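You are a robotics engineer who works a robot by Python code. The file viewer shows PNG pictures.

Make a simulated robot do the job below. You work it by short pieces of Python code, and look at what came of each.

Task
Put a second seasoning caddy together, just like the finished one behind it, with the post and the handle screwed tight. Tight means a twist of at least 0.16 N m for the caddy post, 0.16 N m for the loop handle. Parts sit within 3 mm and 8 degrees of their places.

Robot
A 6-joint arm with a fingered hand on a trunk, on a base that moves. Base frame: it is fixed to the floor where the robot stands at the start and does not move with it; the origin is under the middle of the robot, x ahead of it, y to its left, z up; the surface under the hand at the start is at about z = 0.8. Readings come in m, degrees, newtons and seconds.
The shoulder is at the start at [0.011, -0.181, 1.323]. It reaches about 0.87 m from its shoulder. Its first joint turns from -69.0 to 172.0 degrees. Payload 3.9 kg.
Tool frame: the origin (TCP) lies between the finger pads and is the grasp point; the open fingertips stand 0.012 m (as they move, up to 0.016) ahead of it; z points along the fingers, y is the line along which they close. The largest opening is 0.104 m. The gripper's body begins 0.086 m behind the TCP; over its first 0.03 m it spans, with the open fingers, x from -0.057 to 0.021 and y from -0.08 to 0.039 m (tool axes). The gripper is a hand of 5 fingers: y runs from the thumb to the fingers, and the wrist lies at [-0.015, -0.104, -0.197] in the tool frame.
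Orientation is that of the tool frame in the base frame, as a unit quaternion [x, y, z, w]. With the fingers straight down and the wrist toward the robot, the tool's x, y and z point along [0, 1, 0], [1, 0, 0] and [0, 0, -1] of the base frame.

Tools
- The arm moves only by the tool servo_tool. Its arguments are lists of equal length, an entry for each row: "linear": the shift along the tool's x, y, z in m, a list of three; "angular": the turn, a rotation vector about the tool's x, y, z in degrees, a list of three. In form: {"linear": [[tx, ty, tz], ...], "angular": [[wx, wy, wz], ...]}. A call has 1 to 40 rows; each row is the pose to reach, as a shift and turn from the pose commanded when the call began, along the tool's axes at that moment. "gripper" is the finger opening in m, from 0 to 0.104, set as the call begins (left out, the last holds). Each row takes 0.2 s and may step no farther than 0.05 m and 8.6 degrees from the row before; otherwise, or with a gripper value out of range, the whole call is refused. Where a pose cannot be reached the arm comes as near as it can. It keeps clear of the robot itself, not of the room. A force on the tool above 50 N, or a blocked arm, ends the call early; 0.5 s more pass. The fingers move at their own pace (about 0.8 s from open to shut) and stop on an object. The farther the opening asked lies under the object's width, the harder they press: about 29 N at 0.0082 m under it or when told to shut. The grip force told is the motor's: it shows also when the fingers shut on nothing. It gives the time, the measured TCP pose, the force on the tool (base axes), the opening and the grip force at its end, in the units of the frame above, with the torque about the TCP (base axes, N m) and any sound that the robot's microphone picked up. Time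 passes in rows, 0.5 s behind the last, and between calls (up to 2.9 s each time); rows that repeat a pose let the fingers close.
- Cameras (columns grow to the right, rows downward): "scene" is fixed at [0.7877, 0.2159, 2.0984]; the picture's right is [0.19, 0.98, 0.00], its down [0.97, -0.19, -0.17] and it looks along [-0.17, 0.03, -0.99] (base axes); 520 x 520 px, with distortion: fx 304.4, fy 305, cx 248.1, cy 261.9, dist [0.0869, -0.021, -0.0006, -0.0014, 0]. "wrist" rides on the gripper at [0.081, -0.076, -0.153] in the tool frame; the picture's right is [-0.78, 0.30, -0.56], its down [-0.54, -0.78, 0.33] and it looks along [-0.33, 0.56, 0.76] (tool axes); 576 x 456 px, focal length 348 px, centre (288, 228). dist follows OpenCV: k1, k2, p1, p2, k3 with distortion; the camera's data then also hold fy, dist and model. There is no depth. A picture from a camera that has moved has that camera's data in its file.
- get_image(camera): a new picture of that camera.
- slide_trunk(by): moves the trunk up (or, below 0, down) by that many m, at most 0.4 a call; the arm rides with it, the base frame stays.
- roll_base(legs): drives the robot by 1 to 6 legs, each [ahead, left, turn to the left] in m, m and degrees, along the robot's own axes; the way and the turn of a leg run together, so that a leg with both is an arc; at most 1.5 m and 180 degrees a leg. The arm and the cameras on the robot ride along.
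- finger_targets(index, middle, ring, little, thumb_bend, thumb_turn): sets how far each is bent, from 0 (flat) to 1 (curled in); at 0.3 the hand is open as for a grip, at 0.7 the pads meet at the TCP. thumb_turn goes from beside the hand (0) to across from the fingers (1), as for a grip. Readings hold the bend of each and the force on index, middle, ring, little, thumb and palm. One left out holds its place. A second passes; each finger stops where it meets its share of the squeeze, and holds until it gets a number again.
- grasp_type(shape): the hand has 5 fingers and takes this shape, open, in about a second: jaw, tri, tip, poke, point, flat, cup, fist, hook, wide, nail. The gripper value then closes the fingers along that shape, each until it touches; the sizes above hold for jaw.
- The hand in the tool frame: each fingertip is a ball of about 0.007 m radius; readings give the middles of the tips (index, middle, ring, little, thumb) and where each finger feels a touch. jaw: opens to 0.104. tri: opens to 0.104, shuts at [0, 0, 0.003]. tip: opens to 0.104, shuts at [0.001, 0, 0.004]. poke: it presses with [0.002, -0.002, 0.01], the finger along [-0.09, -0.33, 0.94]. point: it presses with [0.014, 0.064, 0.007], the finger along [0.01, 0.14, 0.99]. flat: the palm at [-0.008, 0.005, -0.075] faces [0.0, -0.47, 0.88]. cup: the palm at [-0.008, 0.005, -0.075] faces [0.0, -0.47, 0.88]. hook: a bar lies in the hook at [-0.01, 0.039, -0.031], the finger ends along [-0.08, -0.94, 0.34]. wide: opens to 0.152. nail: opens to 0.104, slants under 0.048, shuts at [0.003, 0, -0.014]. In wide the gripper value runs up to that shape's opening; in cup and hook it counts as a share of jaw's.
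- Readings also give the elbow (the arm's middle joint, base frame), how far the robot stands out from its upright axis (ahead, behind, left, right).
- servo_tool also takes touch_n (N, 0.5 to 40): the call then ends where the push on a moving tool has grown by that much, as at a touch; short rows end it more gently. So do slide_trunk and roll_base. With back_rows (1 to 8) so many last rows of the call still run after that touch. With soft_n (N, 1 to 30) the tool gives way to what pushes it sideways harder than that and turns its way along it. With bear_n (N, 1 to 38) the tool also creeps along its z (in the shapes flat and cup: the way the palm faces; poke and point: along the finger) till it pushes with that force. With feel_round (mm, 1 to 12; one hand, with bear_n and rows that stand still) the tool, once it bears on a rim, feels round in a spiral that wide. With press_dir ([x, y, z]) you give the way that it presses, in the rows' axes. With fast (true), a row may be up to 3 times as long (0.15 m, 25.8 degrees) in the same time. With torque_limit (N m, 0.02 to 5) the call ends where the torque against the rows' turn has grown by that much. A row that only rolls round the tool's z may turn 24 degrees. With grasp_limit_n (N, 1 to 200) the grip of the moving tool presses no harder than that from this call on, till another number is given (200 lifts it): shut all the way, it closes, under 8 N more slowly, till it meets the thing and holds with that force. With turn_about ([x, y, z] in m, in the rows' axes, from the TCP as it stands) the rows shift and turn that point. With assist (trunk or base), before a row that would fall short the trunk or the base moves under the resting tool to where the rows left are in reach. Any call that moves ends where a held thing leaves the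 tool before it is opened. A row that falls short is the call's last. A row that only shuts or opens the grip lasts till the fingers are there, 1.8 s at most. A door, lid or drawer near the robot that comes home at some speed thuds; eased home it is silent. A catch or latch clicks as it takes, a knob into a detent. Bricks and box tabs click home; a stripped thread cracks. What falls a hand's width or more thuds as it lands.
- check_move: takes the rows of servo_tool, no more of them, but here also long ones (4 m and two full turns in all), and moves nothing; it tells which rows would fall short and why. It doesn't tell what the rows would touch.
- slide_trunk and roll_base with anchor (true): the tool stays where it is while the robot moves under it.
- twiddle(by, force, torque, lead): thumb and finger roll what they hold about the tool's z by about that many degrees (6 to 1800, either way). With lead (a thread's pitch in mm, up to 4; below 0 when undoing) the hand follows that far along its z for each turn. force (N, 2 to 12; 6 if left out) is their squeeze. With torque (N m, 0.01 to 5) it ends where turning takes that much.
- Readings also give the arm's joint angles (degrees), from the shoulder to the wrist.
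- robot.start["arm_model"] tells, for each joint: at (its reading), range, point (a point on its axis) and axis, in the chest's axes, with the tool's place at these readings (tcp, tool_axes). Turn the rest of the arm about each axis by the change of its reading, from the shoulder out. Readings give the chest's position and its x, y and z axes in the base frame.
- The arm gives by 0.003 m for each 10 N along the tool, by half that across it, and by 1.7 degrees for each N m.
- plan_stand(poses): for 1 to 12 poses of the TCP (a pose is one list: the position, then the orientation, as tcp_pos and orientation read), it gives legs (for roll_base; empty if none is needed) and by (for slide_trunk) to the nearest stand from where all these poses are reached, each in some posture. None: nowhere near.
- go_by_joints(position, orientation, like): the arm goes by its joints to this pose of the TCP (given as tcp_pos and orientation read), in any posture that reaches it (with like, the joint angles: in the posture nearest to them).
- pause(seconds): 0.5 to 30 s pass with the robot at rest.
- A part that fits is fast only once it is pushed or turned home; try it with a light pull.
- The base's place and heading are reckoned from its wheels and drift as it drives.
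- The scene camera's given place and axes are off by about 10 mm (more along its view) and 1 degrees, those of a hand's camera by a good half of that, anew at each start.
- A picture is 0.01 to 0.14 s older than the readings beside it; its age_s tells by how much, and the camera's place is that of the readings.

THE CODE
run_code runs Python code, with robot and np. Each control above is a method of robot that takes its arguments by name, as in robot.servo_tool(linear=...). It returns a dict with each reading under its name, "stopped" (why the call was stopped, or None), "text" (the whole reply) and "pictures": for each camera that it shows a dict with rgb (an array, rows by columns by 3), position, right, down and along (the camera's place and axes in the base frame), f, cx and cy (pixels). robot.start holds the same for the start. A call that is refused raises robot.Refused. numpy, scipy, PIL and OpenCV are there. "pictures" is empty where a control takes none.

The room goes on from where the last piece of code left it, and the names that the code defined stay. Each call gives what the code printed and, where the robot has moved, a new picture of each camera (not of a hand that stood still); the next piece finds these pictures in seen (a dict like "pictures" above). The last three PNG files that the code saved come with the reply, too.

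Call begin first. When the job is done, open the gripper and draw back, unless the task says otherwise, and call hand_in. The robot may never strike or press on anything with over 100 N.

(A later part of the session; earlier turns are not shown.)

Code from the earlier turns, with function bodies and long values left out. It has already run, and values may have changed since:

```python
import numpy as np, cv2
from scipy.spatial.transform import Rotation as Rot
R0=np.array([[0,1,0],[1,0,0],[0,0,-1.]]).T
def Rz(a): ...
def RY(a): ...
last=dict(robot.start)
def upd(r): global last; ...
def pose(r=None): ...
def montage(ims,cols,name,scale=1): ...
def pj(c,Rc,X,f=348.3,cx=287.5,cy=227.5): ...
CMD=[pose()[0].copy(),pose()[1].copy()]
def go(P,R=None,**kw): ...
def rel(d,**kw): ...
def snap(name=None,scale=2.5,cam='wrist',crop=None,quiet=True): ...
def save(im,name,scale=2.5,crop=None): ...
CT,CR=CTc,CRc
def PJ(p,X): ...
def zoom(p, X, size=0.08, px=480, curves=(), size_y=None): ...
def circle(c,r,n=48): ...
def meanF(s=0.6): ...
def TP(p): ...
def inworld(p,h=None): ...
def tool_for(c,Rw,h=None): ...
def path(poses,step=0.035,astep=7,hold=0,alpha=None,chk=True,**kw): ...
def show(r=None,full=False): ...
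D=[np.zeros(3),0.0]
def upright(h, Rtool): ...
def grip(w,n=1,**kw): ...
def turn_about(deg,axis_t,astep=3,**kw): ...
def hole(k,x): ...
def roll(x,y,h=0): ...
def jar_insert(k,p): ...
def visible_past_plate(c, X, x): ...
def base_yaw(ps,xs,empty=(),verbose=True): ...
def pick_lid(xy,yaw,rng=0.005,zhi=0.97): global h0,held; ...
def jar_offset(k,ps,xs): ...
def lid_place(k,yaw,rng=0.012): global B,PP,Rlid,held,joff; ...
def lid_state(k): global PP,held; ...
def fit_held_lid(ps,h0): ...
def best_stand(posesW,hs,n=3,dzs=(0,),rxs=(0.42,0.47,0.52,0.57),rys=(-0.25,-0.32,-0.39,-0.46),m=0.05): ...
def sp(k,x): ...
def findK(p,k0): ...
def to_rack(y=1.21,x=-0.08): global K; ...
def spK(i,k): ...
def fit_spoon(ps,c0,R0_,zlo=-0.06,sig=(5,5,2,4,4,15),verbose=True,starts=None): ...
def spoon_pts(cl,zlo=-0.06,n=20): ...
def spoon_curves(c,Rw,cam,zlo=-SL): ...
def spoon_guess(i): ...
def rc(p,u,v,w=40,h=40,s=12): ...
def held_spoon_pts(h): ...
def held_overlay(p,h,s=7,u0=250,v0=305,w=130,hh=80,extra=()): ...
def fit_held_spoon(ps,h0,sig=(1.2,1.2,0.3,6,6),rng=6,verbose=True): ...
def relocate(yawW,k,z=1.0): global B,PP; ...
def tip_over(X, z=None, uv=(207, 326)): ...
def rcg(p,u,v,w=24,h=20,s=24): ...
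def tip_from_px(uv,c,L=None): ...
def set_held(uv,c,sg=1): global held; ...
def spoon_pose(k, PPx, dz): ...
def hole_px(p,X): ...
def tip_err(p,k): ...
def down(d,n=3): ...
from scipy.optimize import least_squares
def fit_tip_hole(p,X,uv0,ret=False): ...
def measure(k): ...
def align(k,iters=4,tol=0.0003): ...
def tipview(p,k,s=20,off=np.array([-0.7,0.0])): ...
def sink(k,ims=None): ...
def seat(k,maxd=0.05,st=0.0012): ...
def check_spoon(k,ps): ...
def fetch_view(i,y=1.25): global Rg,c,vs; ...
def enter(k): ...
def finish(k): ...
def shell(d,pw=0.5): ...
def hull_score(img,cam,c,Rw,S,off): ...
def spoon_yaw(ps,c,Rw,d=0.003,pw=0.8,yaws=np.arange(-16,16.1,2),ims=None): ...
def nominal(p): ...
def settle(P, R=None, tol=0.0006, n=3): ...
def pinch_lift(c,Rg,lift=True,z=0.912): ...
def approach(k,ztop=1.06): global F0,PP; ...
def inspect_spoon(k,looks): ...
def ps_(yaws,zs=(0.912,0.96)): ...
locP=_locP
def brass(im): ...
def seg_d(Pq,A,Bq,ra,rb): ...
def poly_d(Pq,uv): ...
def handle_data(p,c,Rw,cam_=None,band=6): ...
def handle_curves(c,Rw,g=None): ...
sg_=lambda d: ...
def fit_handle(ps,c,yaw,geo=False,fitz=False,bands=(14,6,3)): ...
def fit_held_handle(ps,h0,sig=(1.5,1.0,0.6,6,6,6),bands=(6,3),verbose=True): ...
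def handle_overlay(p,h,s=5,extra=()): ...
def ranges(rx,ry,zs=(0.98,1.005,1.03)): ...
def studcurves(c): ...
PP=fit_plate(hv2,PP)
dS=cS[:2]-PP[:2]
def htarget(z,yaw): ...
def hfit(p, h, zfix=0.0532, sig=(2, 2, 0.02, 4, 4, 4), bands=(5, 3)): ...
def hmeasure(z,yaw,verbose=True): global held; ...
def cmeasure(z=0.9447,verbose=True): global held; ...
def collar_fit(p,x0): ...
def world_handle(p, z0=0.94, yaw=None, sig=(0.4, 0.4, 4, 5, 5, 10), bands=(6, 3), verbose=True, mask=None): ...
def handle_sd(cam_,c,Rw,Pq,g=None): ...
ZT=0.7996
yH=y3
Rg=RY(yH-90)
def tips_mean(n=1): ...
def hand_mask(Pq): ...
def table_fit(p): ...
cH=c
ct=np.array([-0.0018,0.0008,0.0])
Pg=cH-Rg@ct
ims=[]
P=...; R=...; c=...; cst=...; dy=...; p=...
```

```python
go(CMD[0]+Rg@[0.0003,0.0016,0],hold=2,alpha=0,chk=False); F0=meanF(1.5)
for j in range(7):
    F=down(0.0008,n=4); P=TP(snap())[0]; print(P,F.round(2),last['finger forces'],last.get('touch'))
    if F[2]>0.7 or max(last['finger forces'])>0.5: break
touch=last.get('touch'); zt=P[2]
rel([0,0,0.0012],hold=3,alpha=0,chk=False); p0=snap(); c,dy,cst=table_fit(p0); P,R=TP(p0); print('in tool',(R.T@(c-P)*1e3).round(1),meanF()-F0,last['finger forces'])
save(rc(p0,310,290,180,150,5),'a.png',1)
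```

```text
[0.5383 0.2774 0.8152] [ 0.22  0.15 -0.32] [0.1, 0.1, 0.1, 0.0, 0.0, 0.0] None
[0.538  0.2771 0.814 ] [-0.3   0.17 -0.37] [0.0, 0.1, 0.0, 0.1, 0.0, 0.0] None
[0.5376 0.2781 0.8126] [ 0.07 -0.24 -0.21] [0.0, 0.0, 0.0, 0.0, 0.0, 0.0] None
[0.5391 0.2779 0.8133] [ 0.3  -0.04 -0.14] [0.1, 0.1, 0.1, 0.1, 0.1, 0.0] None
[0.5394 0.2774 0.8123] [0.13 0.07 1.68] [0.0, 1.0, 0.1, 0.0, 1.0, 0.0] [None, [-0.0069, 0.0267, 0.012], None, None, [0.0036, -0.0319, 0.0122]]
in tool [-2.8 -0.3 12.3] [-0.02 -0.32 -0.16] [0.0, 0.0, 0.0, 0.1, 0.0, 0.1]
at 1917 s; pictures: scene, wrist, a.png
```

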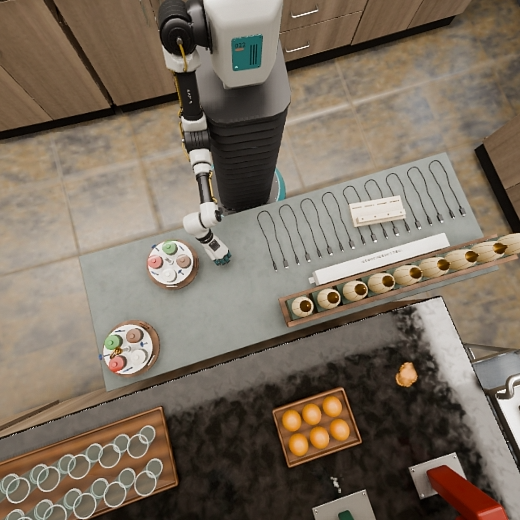

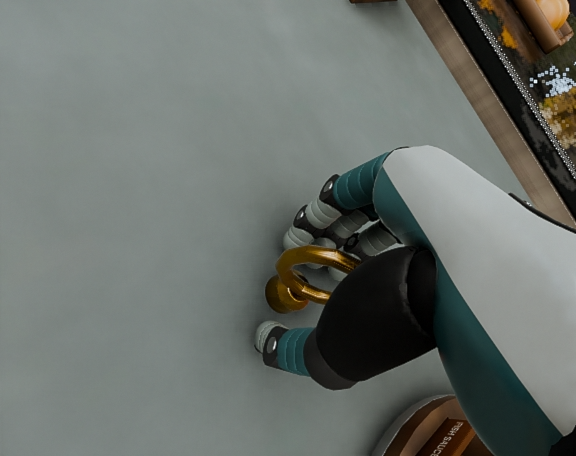

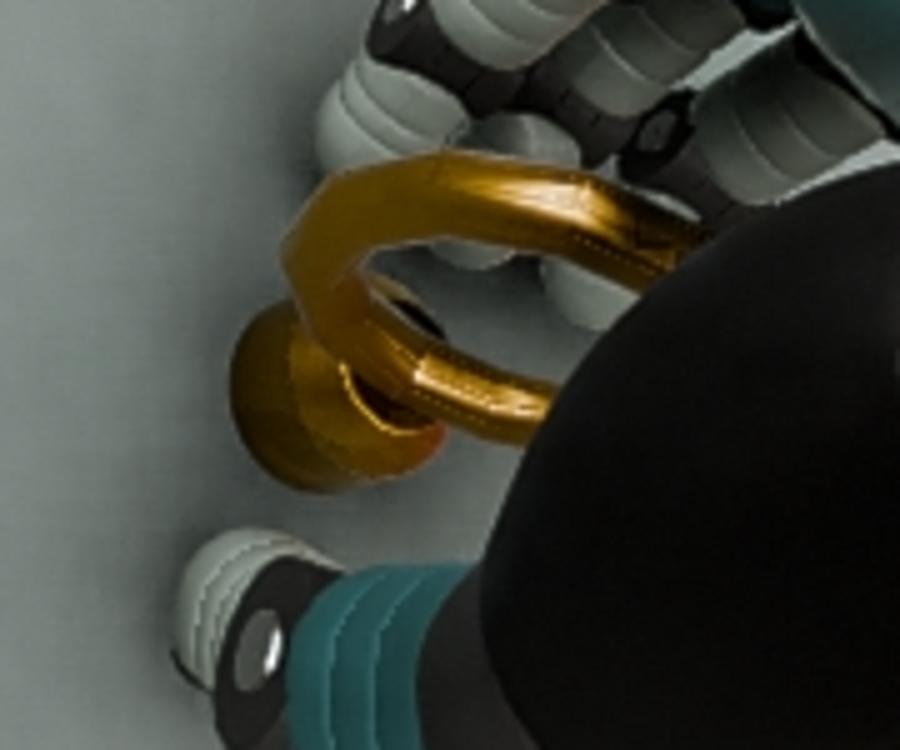

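```python
go(CMD[0]-Rg@[0.0005,0.0008,0],hold=2,alpha=0,chk=False)
grip(0.028,n=3); grip(0.0,n=8,grasp_limit_n=6); print(last['gripper_width'],last['grip_force'],last['finger forces'],last.get('touch'),meanF()-F0); qs=[snap()]
grip(0.0,n=4,grasp_limit_n=10); print(last['gripper_width'],last['grip_force'],last['finger forces'],last.get('touch'),(tips_mean()*1e3).round(1).tolist()); qs.append(snap())
rel([0,0,0.005],step=0.002,hold=3); print(meanF(1.5)-F0,last['finger forces'],last.get('touch')); qs.append(snap())
upd(robot.pause(seconds=8)); print(last['mean force'],last['finger forces'],last.get('touch')); qs.append(snap())
montage([rc(q,310,290,150,120,4) for q in qs],2,'a.png')
```

```text
0.0136 5.2 [3.6, 1.6, 0.1, 0.1, 4.6, 0.1] [[0.0042, 0.0071, 0.0033], [-0.0091, 0.0076, 0.0034], None, None, [-0.001, -0.012, 0.0019]] [-0.06 -0.01 -0.15]
0.0112 10.1 [6.3, 3.0, 0.1, 0.1, 8.8, 0.0] [[0.003, 0.0073, 0.0042], [-0.0081, 0.0083, 0.0042], None, None, [-0.0015, -0.0117, 0.0013]] [[6.3, 11.0, 4.8], [-11.4, 11.7, 4.1], [-26.9, 5.9, 0.9], [-43.9, 6.9, -11.8], [0.9, -15.8, 3.7]]
[-0.05 -0.15 -0.92] [6.1, 3.1, 0.0, 0.1, 8.6, 0.0] [[0.0043, 0.0071, 0.0033], [-0.0084, 0.0079, 0.0036], None, None, [-0.0011, -0.011, 0.0016]]
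[-0.01, -0.02, -0.7] [6.4, 2.4, 0.1, 0.0, 8.3, 0.0] [[0.004, 0.0062, 0.0028], [-0.0094, 0.0075, 0.002], None, None, [-0.0019, -0.012, 0.002]]
at 1934 s; pictures: scene, wrist, a.png
```

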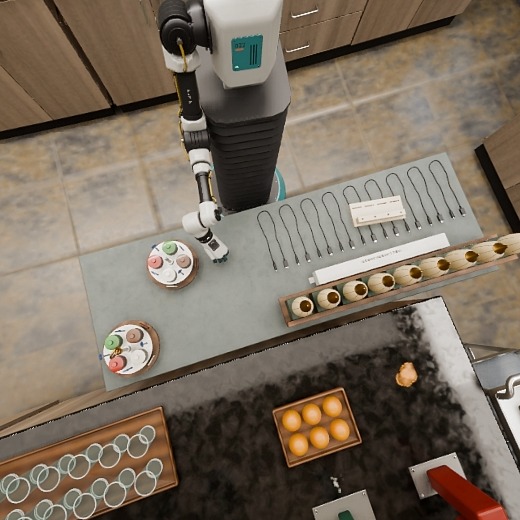

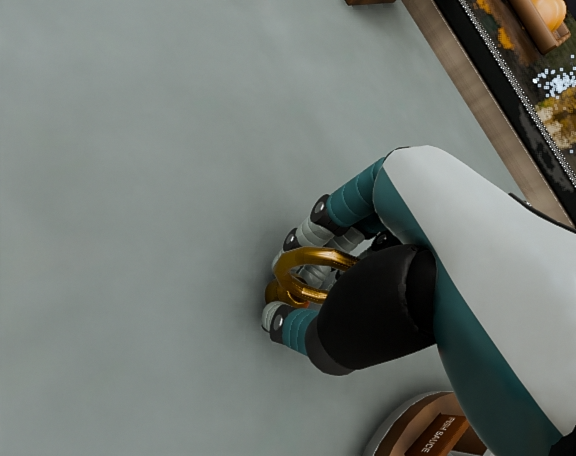

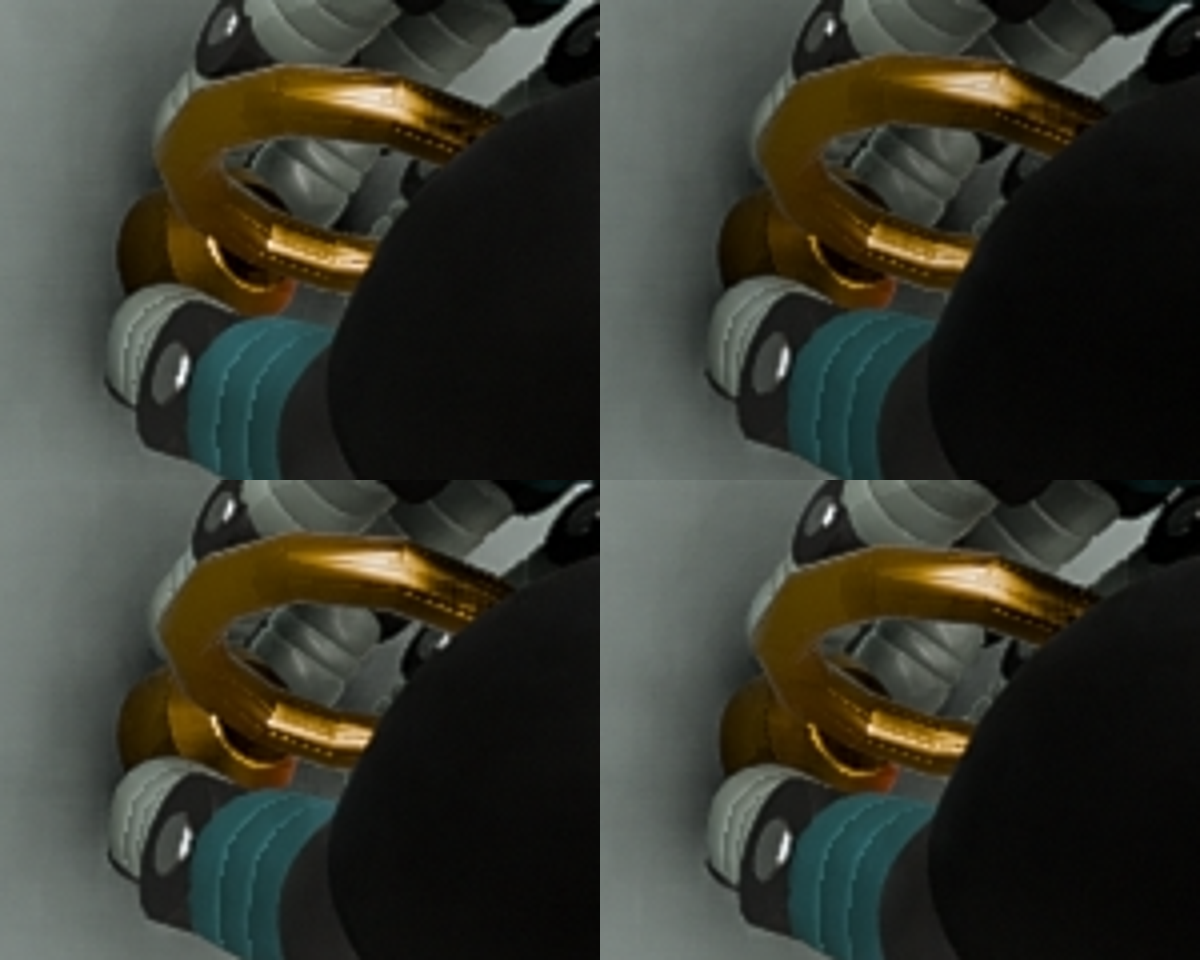

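```python
from matplotlib.path import Path as _P
```

```text
Traceback (most recent call last):
  File "code216", line 1, in <module>
    from matplotlib.path import Path as _P
ModuleNotFoundError: No module named 'matplotlib'
at 1934 s; pictures: none, as the robot has not moved
```

```python
HM=np.zeros((456,576),np.uint8)
cv2.fillPoly(HM,[np.array([(255,330),(258,310),(263,300),(275,297),(290,302),(301,308),(315,308),(324,289),(340,270),(358,257),(385,247),(575,247),(575,455),(255,455)],np.int32)],1)
def hand_mask(Pq): return HM[Pq[:,1].astype(int),Pq[:,0].astype(int)]>0
def fit_held_handle(ps,h0,sig=(1.5,1.5,0.3,5,5,8),bands=(6,3),verbose=True,piv=0.009,keep=None):
    piv=np.array([0,0,piv]); sig=np.array(sig,float); x=np.zeros(6)
    def mk(x):
        R=h0['R']@Rot.from_rotvec(np.radians(x[3:6])).as_matrix(); return dict(c=h0['c']+h0['R']@(piv+x[:3]*1e-3)-R@piv,R=R,tip=np.zeros(3))
    for band in bands:
        h=mk(x); dat=[]
        for p in ps:
            cm,Pq,m=handle_data(p,h['c'],h['R'],cam_=(CT,CR),band=band); k=~hand_mask(Pq)
            if keep: k&=keep(p,Pq)
            dat.append((Pq[k],m[k]))
        def res(x):
            h=mk(x); return np.concatenate([(sg_(handle_sd((CT,CR),h['c'],h['R'],Pq)/max(1,band/4))-m)/np.sqrt(len(ps)) for Pq,m in dat]+[0.7*x/sig])
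        r=least_squares(res,x,loss='soft_l1',f_scale=0.4,max_nfev=25); x=r.x
    h=mk(x)
    if verbose: print('held',x.round(2),'cost %.1f'%r.cost,'base',(h['c']*1e3).round(1),'axis',(h['R'][:,2]*57.3).round(1)[:2])
    return h
def handle_overlay(p,h,s=5,extra=()):
    u0,v0,w,hh=300,285,130,100; im=rc(p,u0,v0,w,hh,s)
    for cv,col in [(pj(CT,CR,cv),(255,0,255)) for cv in handle_curves(h['c'],h['R'])]+[(PJ(p,cv),(0,255,0)) for cv in extra]:
        q=(cv-[u0-w//2,v0-hh//2]+0.5)*s-0.5; cv2.polylines(im,[(q*16).round().astype(np.int32)],False,col,1,cv2.LINE_AA,4)
    return im
P_,R_=TP(qs[0]); print('table in tool',P_[2]-ZT)
hJ=dict(c=np.array([-0.002,-0.002,0.0128]),R=R_.T@Rz(yH),tip=np.zeros(3))
for q in qs: held=fit_held_handle([q],hJ,sig=(2,2,0.02,5,5,8))
print('free depth'); [fit_held_handle([q],hJ,sig=(2,2,4,5,5,8)) for q in qs]
montage([handle_overlay(qs[-1],held)],1,'a.png',1.5)
```

```text
table in tool 0.012988001206539868
held [-0.45 -0.96  0.    2.16  0.64  5.06] cost 20.3 base [-2.6 -1.4 12.8] axis [0.8 2.1]
held [-0.54 -1.16  0.    3.58  0.81  3.68] cost 20.4 base [-2.7 -1.4 12.8] axis [0.9 3.5]
held [-0.45 -1.04  0.    4.51  0.03  4.4 ] cost 19.9 base [-2.5 -1.7 12.8] axis [0.2 4.4]
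held [-0.95 -0.27  0.    2.84  1.66  4.75] cost 18.7 base [-3.2 -2.2 12.8] axis [1.8 2.7]
free depth
held [1.15 0.88 3.61 1.5  0.7  4.85] cost 16.5 base [-1.  -3.1  9.2] axis [0.8 1.4]
held [0.85 0.43 3.14 2.9  0.88 3.46] cost 17.3 base [-1.3 -2.9  9.6] axis [1.  2.8]
held [1.06 0.68 3.38 3.74 0.13 4.13] cost 16.0 base [-1.  -3.3  9.4] axis [0.3 3.7]
held [0.59 1.48 3.44 2.22 1.72 4.57] cost 15.6 base [-1.7 -3.8  9.4] axis [1.8 2.1]
at 1934 s; pictures: a.png
```

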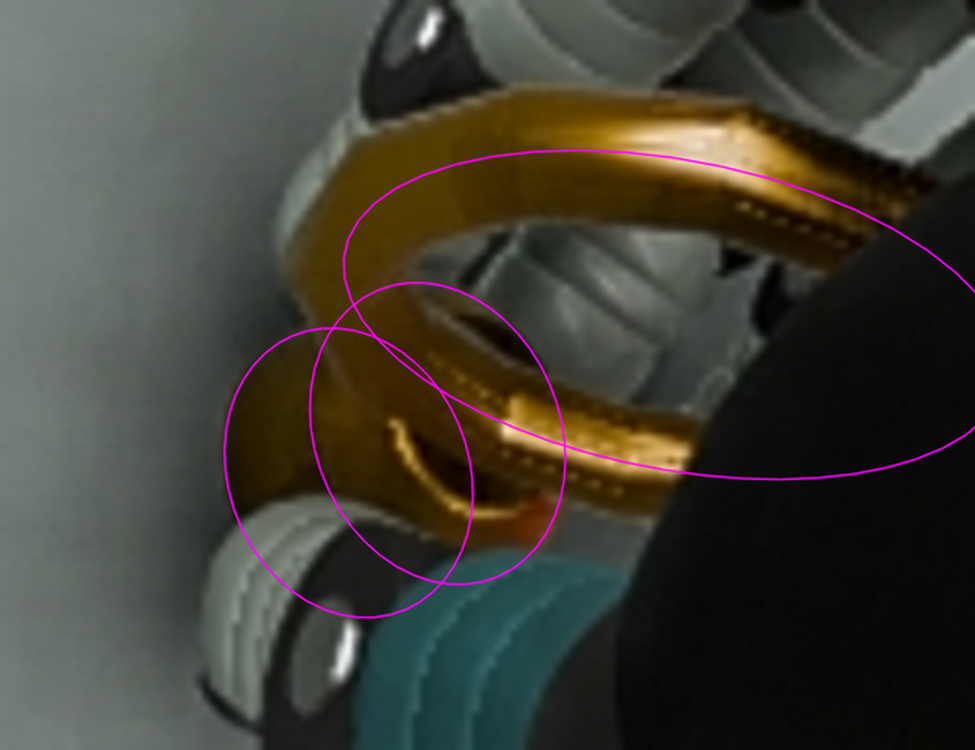

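```python
go([CMD[0][0],CMD[0][1],1.0],step=0.02,hold=1)
Y0=D[1]+60; ZB=0.0128
def hz(h): return dict(c=np.r_[h['c'][:2],ZB],R=h['R'],tip=np.zeros(3))
held=fit_held_handle([snap()],hz(held),sig=(2,2,0.02,5,5,8)); print(last['finger forces'],last.get('touch'))
c_,Rw=htarget(0.975,Y0)(PP); Pt,Rt=tool_for(c_,Rw); print(Pt,Rot.from_matrix(Rt@R0.T).as_euler('xyz',degrees=True))
go([Pt[0],Pt[1],1.0],Rt,step=0.02,astep=4,hold=3); p=snap(); PP=locP(p,rng=0.004,verbose=True); cS=np.array([PP[0]+dS[0],PP[1]+dS[1],0])
def keep_bg(p,Pq):
    b=PP; k=np.ones(len(Pq),bool)
    for j in (1,3): k&=poly_d(Pq,PJ(p,np.vstack([circle(hole(j,b)*[1,1,0]+[0,0,z],0.0255) for z in (0.853,0.888)]+[circle(hole(j,b)*[1,1,0]+[0,0,0.904],0.009)])))>0
    return k&((poly_d(Pq,PJ(p,circle(b[:3],0.088)))<0)|(poly_d(Pq,PJ(p,np.vstack([circle([b[0],b[1],z],0.116) for z in (0.80,0.82)])))>0))
def contact_centre():
    t=last.get('touch')
    if not t or any(t[i] is None for i in (0,1,4)): return None
    X=np.array([t[0],t[1],t[4]])[:,:2]; r=least_squares(lambda c:np.linalg.norm(X-c,axis=1)-0.0105,[-0.003,-0.001]); return r.x
def jmeasure(z,yaw):
    global held
    p=snap(); b=locP(p); held=fit_held_handle([p],hz(held),sig=(2,2,0.02,4,4,6),bands=(4,3),verbose=False,keep=keep_bg)
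    c,Rw=inworld(p); ct,Rt=htarget(z,yaw)(b); e=ct-c; cc=contact_centre(); p['held']=held
    print('err',(e*1e3).round(2),'axis',(Rw[:,2]*57.3).round(1)[:2],'held',(held['c']*1e3).round(1)[:2],'touch c',None if cc is None else (cc*1e3).round(1),'z %.4f'%(c[2]-b[2]+0.8522),'ff',np.array(last['finger forces'])[[0,1,4]])
    return e,p
e,p=jmeasure(0.955,Y0)
Ru=upright(held,TP(p)[1]); c,_=inworld(p); Pt,Rt=tool_for(c+e,Ru); P_,R_=TP(p)
go(CMD[0]+Pt-P_,Rt@R_.T@CMD[1],step=0.004,astep=1.5,hold=3,alpha=0,touch_n=2); assert not last['stopped']
for it in range(6):
    e,p=jmeasure(0.9485,Y0)
    if np.linalg.norm(e[:2])<0.0004 and abs(e[2])<0.001: break
    go(CMD[0]+0.75*e,step=0.002,hold=3,alpha=0,chk=False)
montage([handle_overlay(p,held,extra=studcurves(cS))],1,'a.png',1.5)
```

```text
held [-0.4  -0.25  0.    0.71 -1.01  0.7 ] cost 22.3 base [-3.5 -2.  12.8] axis [0.9 3.5]
[6.3, 2.3, 0.0, 0.0, 8.4, 0.0] [[0.0046, 0.005, 0.0024], [-0.0098, 0.007, 0.0033], None, None, [-0.0008, -0.0118, 0.0026]]
[0.5948 0.0809 0.9878] [ 0.8659 -3.5053 67.229 ]
plate [0.5969 0.0786 0.8524 3.0221] score 6.8
err [  0.15   1.34 -32.12] axis [-0.1  0. ] held [-3.5 -1.9] touch c [-3.2 -1.4] z 0.9871 ff [6.2 2.3 8.3]
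err [-0.13 -1.7  -7.84] axis [ 0.2 -0.1] held [-3.4 -1.9] touch c [-4.  -1.6] z 0.9563 ff [6.1 2.2 8.3]
err [ 0.44 -0.94 -1.51] axis [0.1 0. ] held [-3.3 -1.9] touch c [-3.9 -1.6] z 0.9500 ff [6.3 2.3 8.4]
err [ 0.68 -0.09 -0.22] axis [0.1 0.1] held [-3.3 -1.9] touch c [-3.3 -1.2] z 0.9487 ff [6.2 2.3 8.3]
err [ 0.58 -0.27 -0.1 ] axis [0.2 0. ] held [-3.3 -1.9] touch c [-3.7 -1.6] z 0.9486 ff [6.2 2.3 8.3]
err [-0.41 -0.45 -0.4 ] axis [ 0.1 -0. ] held [-3.3 -1.8] touch c [-4.3 -1.5] z 0.9489 ff [6.2 2.3 8.2]
err [-0.37 -0.41 -0.52] axis [0.1 0. ] held [-3.4 -1.9] touch c [-2.8 -1.4] z 0.9490 ff [6.2 2.3 8.3]
at 1949 s; pictures: scene, wrist, a.png
```

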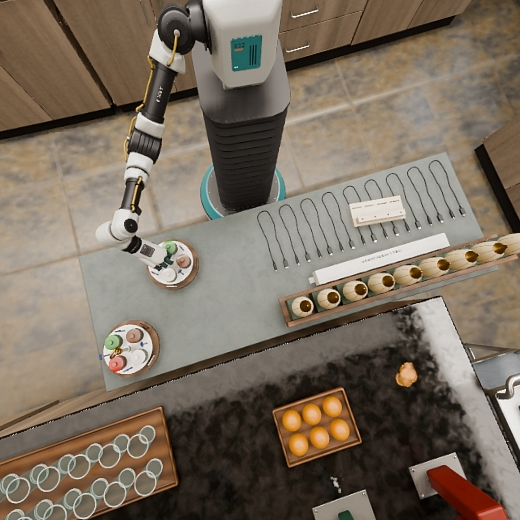

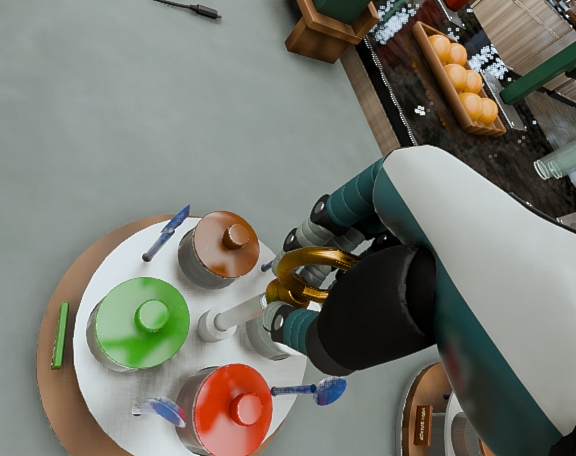

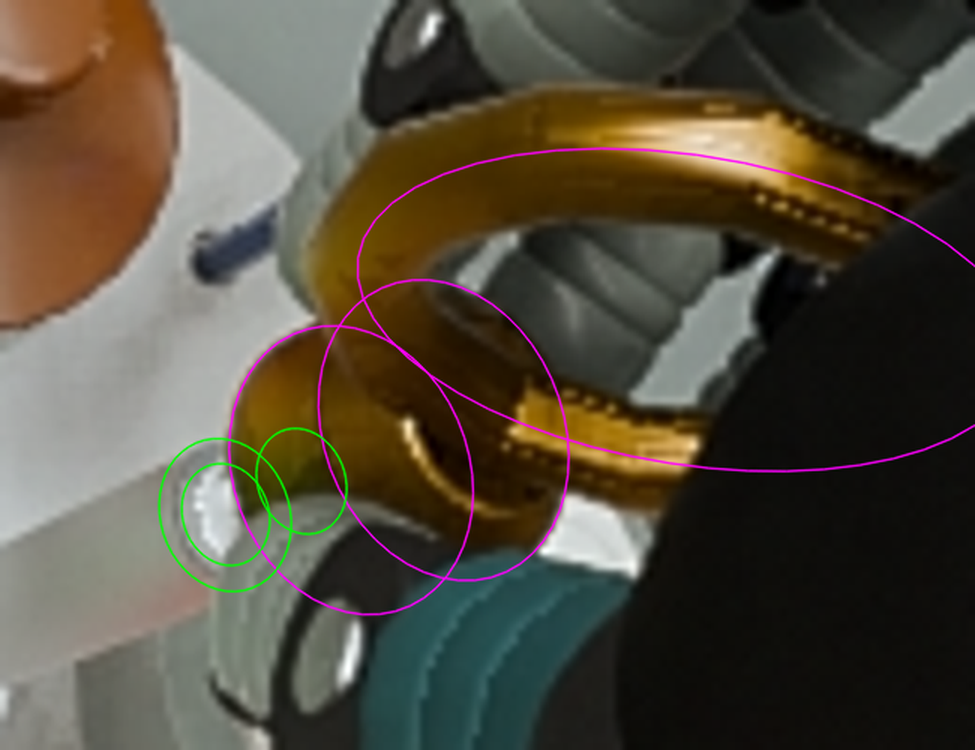

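```python
go(CMD[0]+[-0.0003,-0.0003,-0.001],hold=3,alpha=0,chk=False); F0=meanF(1.5); print(F0)
for j in range(16):
    F=down(0.0008,n=4); print(F.round(2),end=' '); e,p=jmeasure(0.94,Y0)
    if F[2]>1.6 or np.linalg.norm(F[:2])>2.5: break
montage([handle_overlay(p,held,extra=studcurves(cS))],1,'a.png',1.5)
```

```text
[-0.04 -0.02 -0.78]
[-0.04 -0.13  0.21] err [-0.18  1.34 -5.87] axis [0.2 0.1] held [-3.3 -1.9] touch c [-2.9 -1.8] z 0.9459 ff [6.2 2.3 8.3]
[0.1  0.02 0.13] err [ 0.45  1.37 -5.41] axis [0.3 0.1] held [-3.3 -1.9] touch c [-3.2 -1.5] z 0.9454 ff [6.3 2.3 8.2]
[ 0.    0.13 -0.01] err [ 0.48  0.37 -4.26] axis [ 0.1 -0.1] held [-3.4 -1.9] touch c [-4.2 -1.5] z 0.9443 ff [6.2 2.4 8.2]
[-0.07  1.55  1.68] err [ 0.32  0.31 -3.94] axis [ 0.2 -0.4] held [-3.4 -1.7] touch c [-3.  -0.9] z 0.9439 ff [6.5 2.8 8.1]
at 1956 s; pictures: scene, wrist, a.png
```

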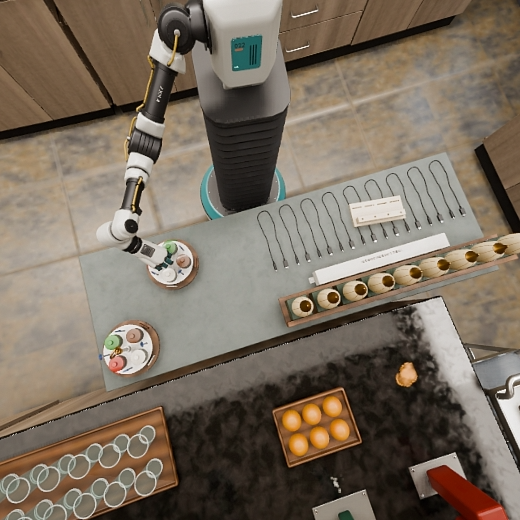

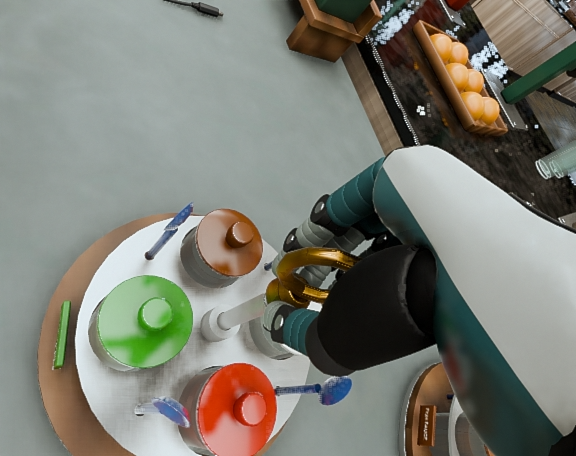

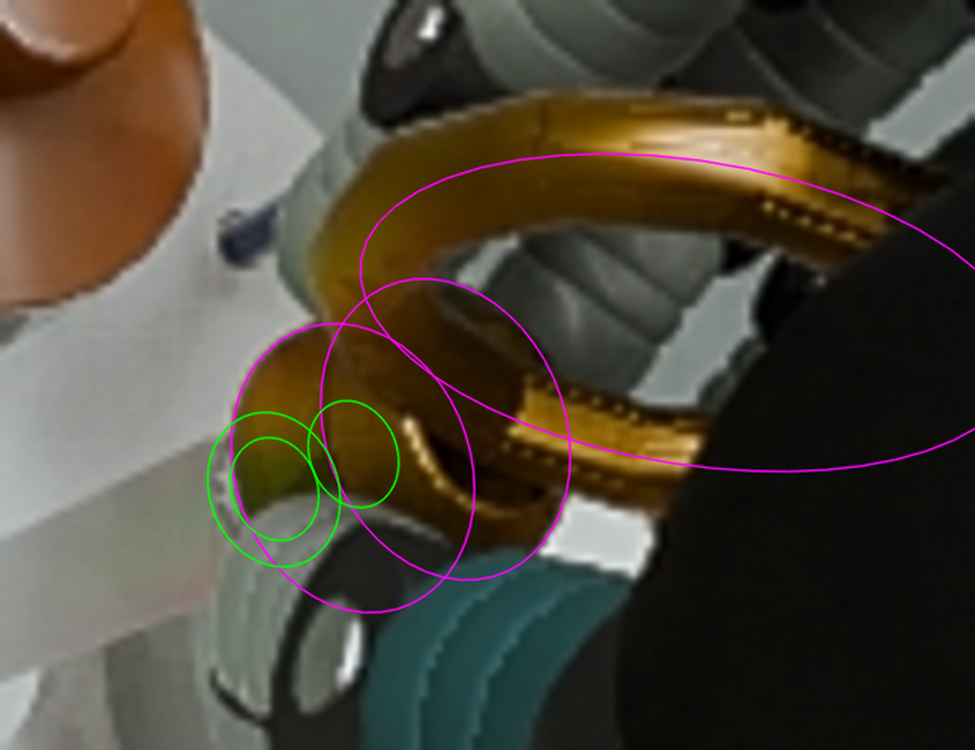

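```python
def comply(dz,F,k=0.00035):
    d=np.r_[np.clip(k*F[:2]*(np.linalg.norm(F[:2])>0.4),-0.0006,0.0006),-dz]
    r=go(CMD[0]+d,hold=4,alpha=0,chk=False); return np.array(r['mean force'])-F0
stall=0
for j in range(18):
    F=comply(0.0007 if F[2]<2.2 else 0.0,F); print(F.round(2),end=' '); e,p=jmeasure(0.94,Y0)
    stall=stall+1 if (F[2]>=2.2 and np.linalg.norm(F[:2])<0.7) else 0
    if stall>=1 or np.linalg.norm(F)>6: break
```

```text
[0.22 0.93 0.78] err [ 0.43  0.23 -2.62] axis [ 1.  -0.5] held [-3.2 -1.8] touch c [-3.6 -0.7] z 0.9426 ff [6.8 2.6 8.1]
[0.05 0.78 0.29] err [ 0.44  0.32 -2.93] axis [ 1.1 -0.3] held [-3.2 -1.8] touch c [-3.6 -1.1] z 0.9429 ff [6.6 2.7 8.1]
[-0.17  0.63 -0.11] err [ 0.24 -0.18 -1.98] axis [1.  0.3] held [-3.4 -1.9] touch c [-3.3 -0.8] z 0.9420 ff [6.6 2.7 8.4]
[-0.69  0.66 -0.07] err [ 0.11 -0.35 -1.94] axis [1.1 0.2] held [-3.4 -1.9] touch c [-3.8 -1.3] z 0.9419 ff [6.5 2.6 8.3]
[ 0.32  0.65 -1.  ] err [ 0.11 -0.39 -0.46] axis [-0.1  0.2] held [-3.7 -1.8] touch c [-3.3 -1.2] z 0.9405 ff [6.5 2.7 8. ]
[-0.51  0.48  0.39] err [ 0.04 -0.43 -0.33] axis [0.  0.3] held [-3.6 -1.8] touch c [-4.2 -1. ] z 0.9403 ff [6.5 2.4 8.4]
[-1.    0.48  0.25] err [-0.01 -0.53 -0.32] axis [-0.   0.3] held [-3.6 -1.8] touch c [-3.2 -0.8] z 0.9403 ff [6.4 2.4 8.5]
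[ 0.67 -0.33  2.47] err [-0.15 -0.52 -0.06] axis [-0.1  0.4] held [-4.1 -1.6] touch c [-3.3 -1.1] z 0.9401 ff [6.  2.8 8.3]
[0.93 0.18 3.1 ] err [-0.19 -0.56 -0.03] axis [-0.1  0.4] held [-4.1 -1.5] touch c [-2.5 -0.7] z 0.9400 ff [6.  3.  8.2]
[ 0.97 -0.3   2.75] err [-0.16 -0.53 -0.01] axis [-0.2  0.4] held [-4.1 -1.6] touch c [-2.9 -0.7] z 0.9400 ff [6.  2.9 8.3]
[0.01 0.07 3.27] err [-0.21 -0.6   0.16] axis [-0.1  0.3] held [-4.1 -1.5] touch c [-3.6 -1.1] z 0.9398 ff [6.2 2.7 8.5]
at 1969 s; pictures: scene, wrist
```

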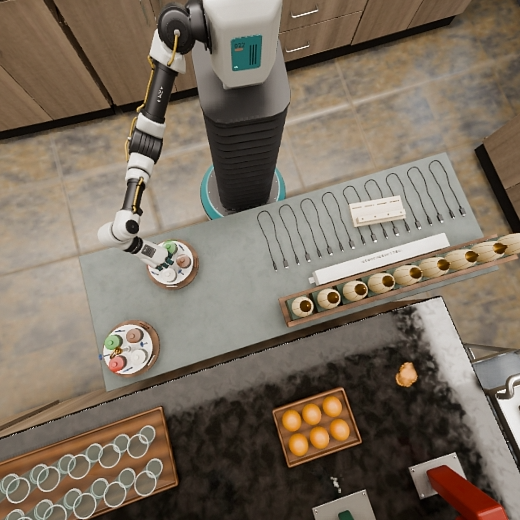

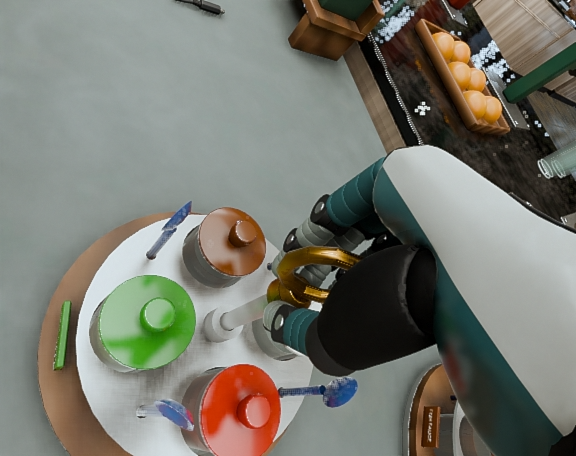

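```python
axt=np.array([-0.0036,-0.0016,0.0128]); yawH=Y0; turned=0
def regulate(F,fz=3.0,n=2):
    for _ in range(n):
        if np.linalg.norm(F[:2])<1.0 and abs(F[2]-fz)<1.2: break
        d=np.r_[np.clip(0.00025*F[:2]*(np.linalg.norm(F[:2])>0.6),-0.0006,0.0006),np.clip(0.0002*(F[2]-fz),-0.0005,0.0005)]
        r=go(CMD[0]+d,hold=4,alpha=0,chk=False); F=np.array(r['mean force'])-F0
    return F
for j in range(9):
    r=turn_about(15,axt,astep=4,hold=4,torque_limit=0.12); turned+=15; yawH-=15
    if r['stopped']: print('stopped'); break
    F1=np.array(r['mean force'])-F0; F=regulate(F1); print(turned,F1.round(1),F.round(1),'Mz',r['moment'][2],end=' '); e,p=jmeasure(0.94,yawH)
    if np.linalg.norm(F[:2])>4: break
show(); montage([handle_overlay(p,held,extra=studcurves(cS))],1,'a.png',1.5)
```

```text
15 [-0.1  0.8  3.1] [-0.1  0.8  3.1] Mz 0.01 err [-0.31 -0.88  0.54] axis [0.2 0.1] held [-4.5 -1.3] touch c [-5.  -1.2] z 0.9395 ff [6.5 3.3 8.3]
30 [0.5 0.1 1.8] [-0.  -0.2  3.5] Mz 0.03 err [-0.65 -0.51  1.08] axis [-0.1  0.5] held [-5.  -1.4] touch c [-4.6 -1.6] z 0.9389 ff [6.4 2.9 8.3]
45 [0.1 1.7 3.9] [-0.4  0.6  4.1] Mz 0.02 err [-0.79 -0.27  1.25] axis [0.  0.5] held [-5.4 -1.3] touch c [-4.2 -0.8] z 0.9388 ff [6.  3.4 8.7]
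60 [0.2 0.6 2.6] [0.2 0.6 2.6] Mz 0.02 err [-0.69 -0.21  1.08] axis [-0.1  0.3] held [-5.5 -1. ] touch c [-5.  -1.3] z 0.9389 ff [6.  3.7 8.3]
75 [1.6 0.3 2.8] [-0.1 -0.3  3.2] Mz 0.02 err [-0.94  0.49  1.55] axis [0.1 0.5] held [-5.8 -1. ] touch c [-5.5 -1.3] z 0.9384 ff [6.1 3.3 8.2]
90 [ 1.5 -1.6  1.6] [ 0.4 -0.   2.5] Mz 0.03 err [-0.71  0.77  1.69] axis [-0.2  0.4] held [-6.1 -0.8] touch c [-4.8 -1.5] z 0.9383 ff [6.2 3.4 8. ]
105 [ 0.3 -0.3  3.5] [ 0.3 -0.3  3.5] Mz 0.05 err [2.13 0.66 1.83] axis [2.7 1.1] held [-8.2 -3. ] touch c [-5.8 -1.7] z 0.9382 ff [5.5 3.9 8. ]
120 [0.4 0.  3.5] [0.4 0.  3.5] Mz 0.02 err [ 0.33 -1.85  2.11] axis [ 1.  -1.2] held [-5.5 -3.1] touch c [-5.6 -1.7] z 0.9379 ff [4.5 3.9 8.2]
135 [ 0.7 -1.5  2.2] [-1.3  1.3  2.8] Mz 0.06 err [-0.3   0.86  1.77] axis [0.2 0.5] held [-6.2 -0.9] touch c [-4.9 -1.6] z 0.9382 ff [4.4 3.8 9. ]
t 1993.6 P [0.6038 0.0792 0.9515] rpy [  1.   -3.2 -67.8] F [-1.4, 0.6, 2.4] M [-0.04, 0.0, 0.02] w 0.0089 g 9.4 q [32, 7, 0, 68, -33, -88, 75]
at 1994 s; pictures: scene, wrist, a.png
```

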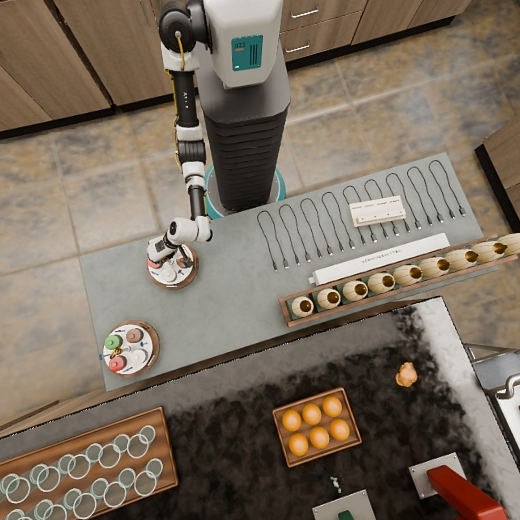

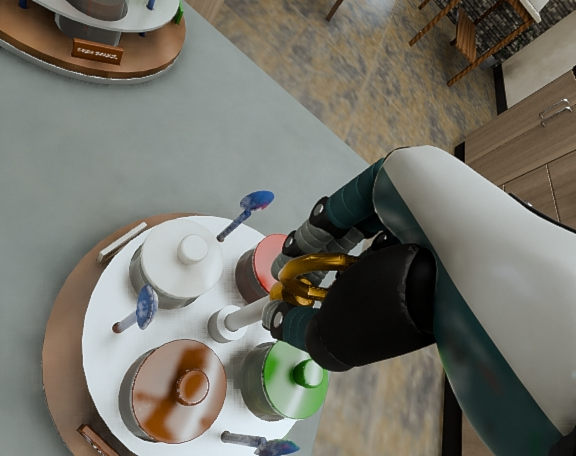

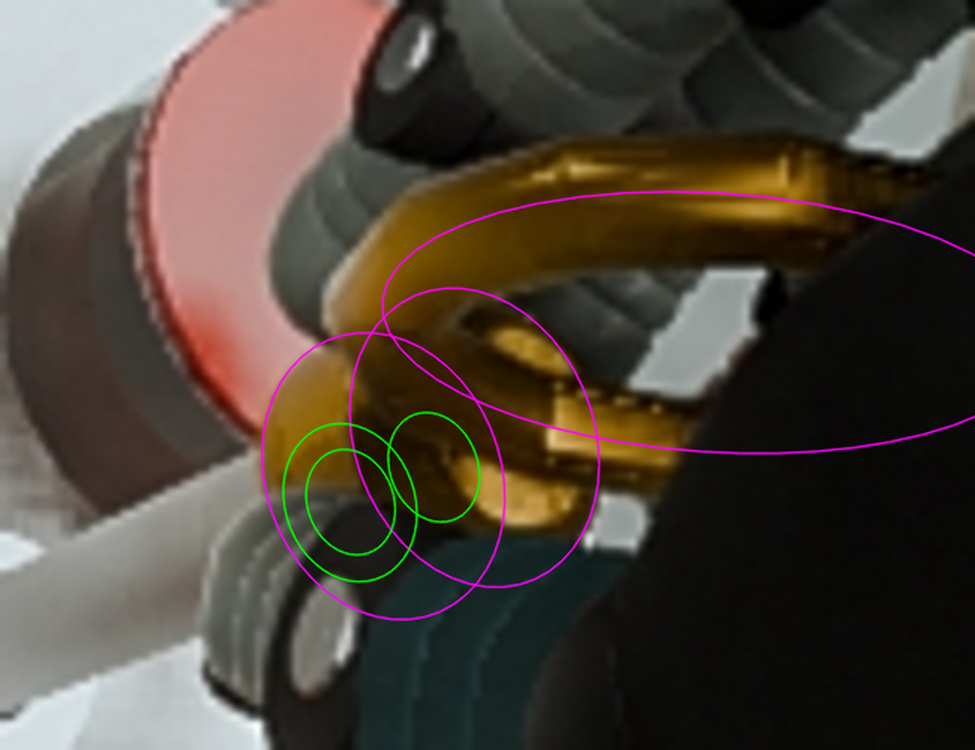

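```python
F=np.array(last['mean force'])-F0
for j in range(7):
    d=np.r_[np.clip(0.00025*F[:2]*(np.linalg.norm(F[:2])>0.6),-0.0005,0.0005),0.0005]
    r=go(CMD[0]+d,hold=4,alpha=0,chk=False); F=np.array(r['mean force'])-F0; print(F.round(2),TP(snap())[0][2].round(4))
    if F[2]<-2.5: break
```

```text
[ 1.17 -0.48  3.29] 0.9512
[ 1.16 -0.65  1.63] 0.9511
[0.48 0.84 1.34] 0.9501
[ 0.47  0.48 -0.93] 0.9503
[ 0.19  0.18 -1.46] 0.9502
[-0.2  -0.29 -2.53] 0.9513
at 2000 s; pictures: scene, wrist
```

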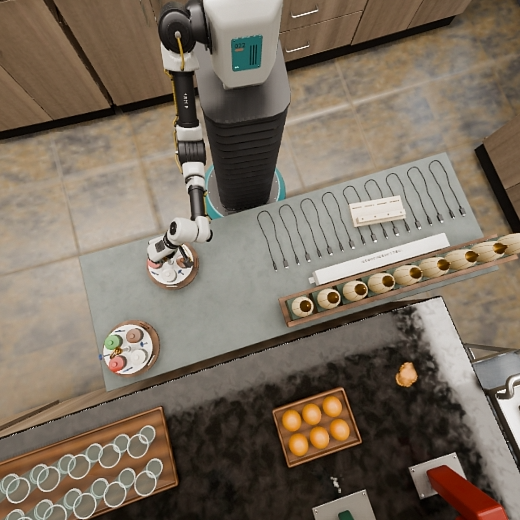

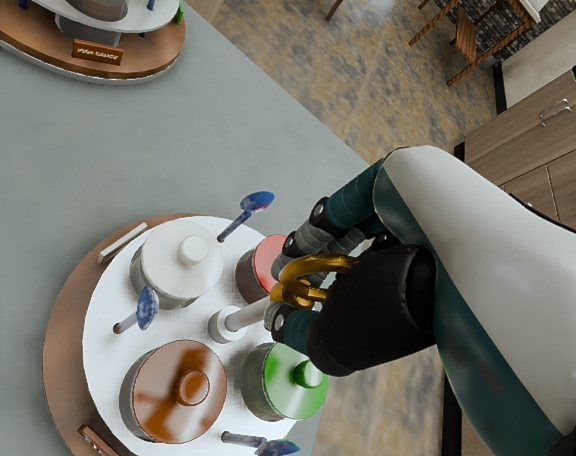

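```python
r=go(CMD[0]-[0,0,0.0012],hold=4,alpha=0,chk=False); print(np.array(r['mean force'])-F0)
grip(0.02,n=3); print(meanF(),last['finger forces']); grip(0.042,n=4); print(meanF(),last['finger forces'],last.get('touch'))
rel([0,0,0.03],step=0.004,touch_n=1.5); assert not last['stopped']
go([CMD[0][0],CMD[0][1],1.03],step=0.008,touch_n=1.5); assert not last['stopped']
go(CMD[0],RY(D[1]-65),hold=1)
upd(robot.grasp_type(shape='tip')); grip(0.06,n=3)
HM2=np.zeros((456,576),np.uint8)
cv2.fillPoly(HM2,[np.array([(240,380),(240,322),(262,316),(312,316),(322,285),(322,255),(352,215),(330,225),(300,250),(280,245),(285,205),(330,165),(400,140),(575,140),(575,455),(240,455)],np.int32)],1)
def mask2(Pq): return HM2[Pq[:,1].astype(int),Pq[:,0].astype(int)]>0
def handle_on_post(ps,z0,yaw,bands=(8,4,3),verbose=True,sig=(0.7,0.7,4,1.5,1.5,20)):
    bs=[locP(p) for p in ps]; x=np.zeros(6); sig=np.array(sig,float)
    def mk(x,b): return np.array([b[0]+dS[0],b[1]+dS[1],z0+b[2]-0.8522])+x[:3]*1e-3,Rot.from_rotvec(np.radians([x[3],x[4],0])).as_matrix()@Rz(yaw+x[5])
    for band in bands:
        dat=[]
        for p,b in zip(ps,bs):
            cm,Pq,m=handle_data(p,*mk(x,b),band=band); k=~mask2(Pq)&keep_bg(p,Pq); dat.append((cm,Pq[k],m[k],b))
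        r=least_squares(lambda x:np.concatenate([sg_(handle_sd(cm,*mk(x,b),Pq)/max(1,band/4))-m for cm,Pq,m,b in dat]+[1.0*x/sig]),x,loss='soft_l1',f_scale=0.4,max_nfev=25); x=r.x
    if verbose: print('underside z %.4f'%(z0+x[2]*1e-3),'xy',x[:2].round(2),'tilt',x[3:5].round(1),'ring yaw %.1f'%(yaw+x[5]),'cost %.1f'%r.cost,[len(d[2]) for d in dat])
    return z0+x[2]*1e-3,yaw+x[5],[mk(x,b) for b in bs]
ps=[]
for yaw,dx,dy in ((-65,0.0,-0.04),(-20,-0.01,-0.045),(25,-0.02,-0.05)):
    go(np.array([cS[0],cS[1],1.03])+Rz(D[1]+yaw)@[dx,dy,0],RY(D[1]+yaw),hold=3); ps.append(snap())
zH,yR,poses=handle_on_post(ps,0.9396,yawH+90+12,bands=(14,8,4,3))
montage([zoom(q,c+[0,0,0.025],0.09,500,curves=handle_curves(c,R)+studcurves(cS)[1:]) for q,(c,R) in zip(ps,poses)],3,'a.png')
```

```text
[-0.53 -0.42 -2.45]
[0.16 0.05 0.1 ] [0.0, 0.1, 0.0, 0.0, 0.1, 0.1]
[-0.39 -0.24 -0.22] [0.1, 0.0, 0.1, 0.0, 0.0, 0.1] None
underside z 0.9388 xy [0.08 0.41] tilt [0.1 0.1] ring yaw 35.4 cost 35.7 [845, 1637, 1099]
at 2019 s; pictures: scene, wrist, a.png
```

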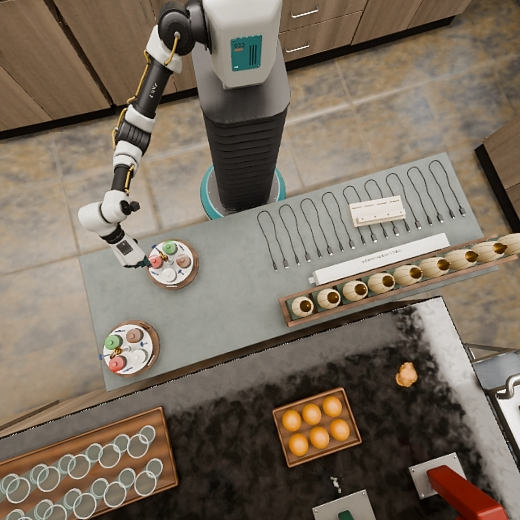

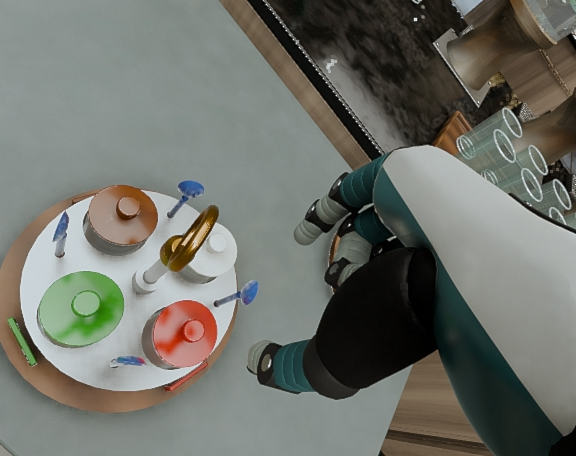

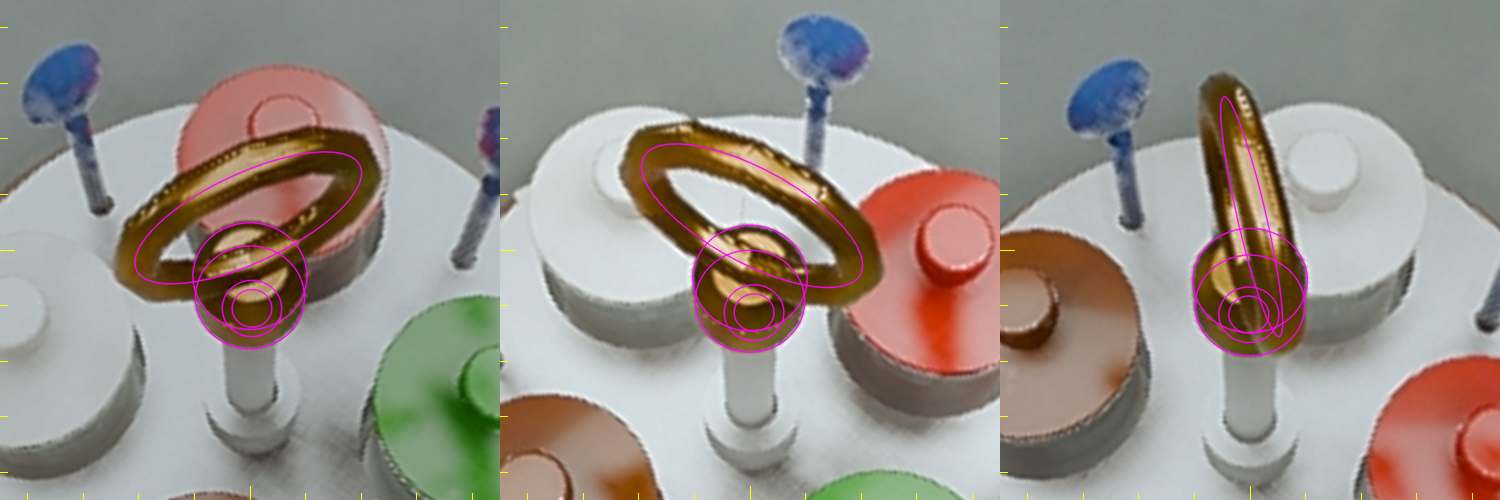

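```python
AX=np.array([cS[0],cS[1],0.]); WS=0.031; AB=0.0225; LEAD=26.5; CEN=np.array([0.0,-0.0005,0.0])
phi=yR; zU=0.939; half=0
def zTCP(): return zU+0.038+0.002+0.0035
def cen_pose(psi,z=None): 
    R=RY(psi); return AX+[0,0,z or zTCP()]-R@CEN,R
def rot_to(psi,astep=8,**kw):
    p0=np.degrees(np.arctan2(CMD[1][1,1],CMD[1][0,1])); n=max(1,int(np.ceil(abs(psi-p0)/12)))
    return path([cen_pose(p0+(psi-p0)*(i+1)/n) for i in range(n)],astep=astep,alpha=0,**kw)
def cur_psi(): R=pose()[1]; return np.degrees(np.arctan2(R[1,1],R[0,1]))
def recentre():
    global AX
    upd(robot.pause(seconds=0.5)); p=snap(); b=locP(p); AX=np.array([b[0]+dS[0],b[1]+dS[1],0.]); P,R=TP(p); psi=np.degrees(np.arctan2(CMD[1][1,1],CMD[1][0,1]))
    e=cen_pose(psi)[0]-P
    if np.linalg.norm(e)>0.0008: go(CMD[0]+e,hold=2,alpha=0,chk=False)
    CMD[0]=cen_pose(psi)[0]; return e,p
PSI_S=phi+39; PSI_E=D[1]-95
print(PSI_S-D[1])
go(*cen_pose(PSI_S,1.03),hold=1); grip(0.062,n=3)
go(*cen_pose(PSI_S),step=0.005,hold=2,touch_n=1.5); assert not last['stopped']
print(recentre()[0]); grip(WS,n=4,grasp_limit_n=10); print(last['finger forces'],(tips_mean()*1e3).round(1)[[0,1,4]].tolist()); F0=meanF(1.0); qs=[snap()]
for psi in (PSI_S-20,PSI_S-60):
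    r=rot_to(psi,astep=5,hold=3,torque_limit=0.09); print(round(cur_psi(),1),(np.array(r.get('mean force',r['contact_force']))-F0).round(2),r['moment'],r['finger forces'],r.get('touch')); qs.append(snap())
    if r['stopped']: break
montage([rc(q,290,290,150,130,4) for q in qs],3,'a.png')
```

```text
61.811834011792456
[ 0.0003  0.0003 -0.0013]
[0.0, 0.1, 0.0, 0.0, 0.0, 0.0] [[0.2, 21.4, 3.8], [-9.2, -4.0, -46.6], [-0.3, -24.3, 2.7]]
54.5 [-0.38 -0.48  0.23] [0.03, 0.0, 0.02] [0.5, 0.0, 0.0, 0.0, 1.2, 0.0] [[-0.0052, 0.0163, -0.0012], None, None, None, [0.0061, -0.017, -0.0028]]
14.6 [-0.51 -0.11  0.36] [0.05, -0.01, 0.01] [0.9, 0.1, 0.1, 0.1, 0.9, 0.0] [[-0.0059, 0.0191, 0.0036], None, None, None, [0.0057, -0.0194, 0.0034]]
at 2034 s; pictures: scene, wrist, a.png
```

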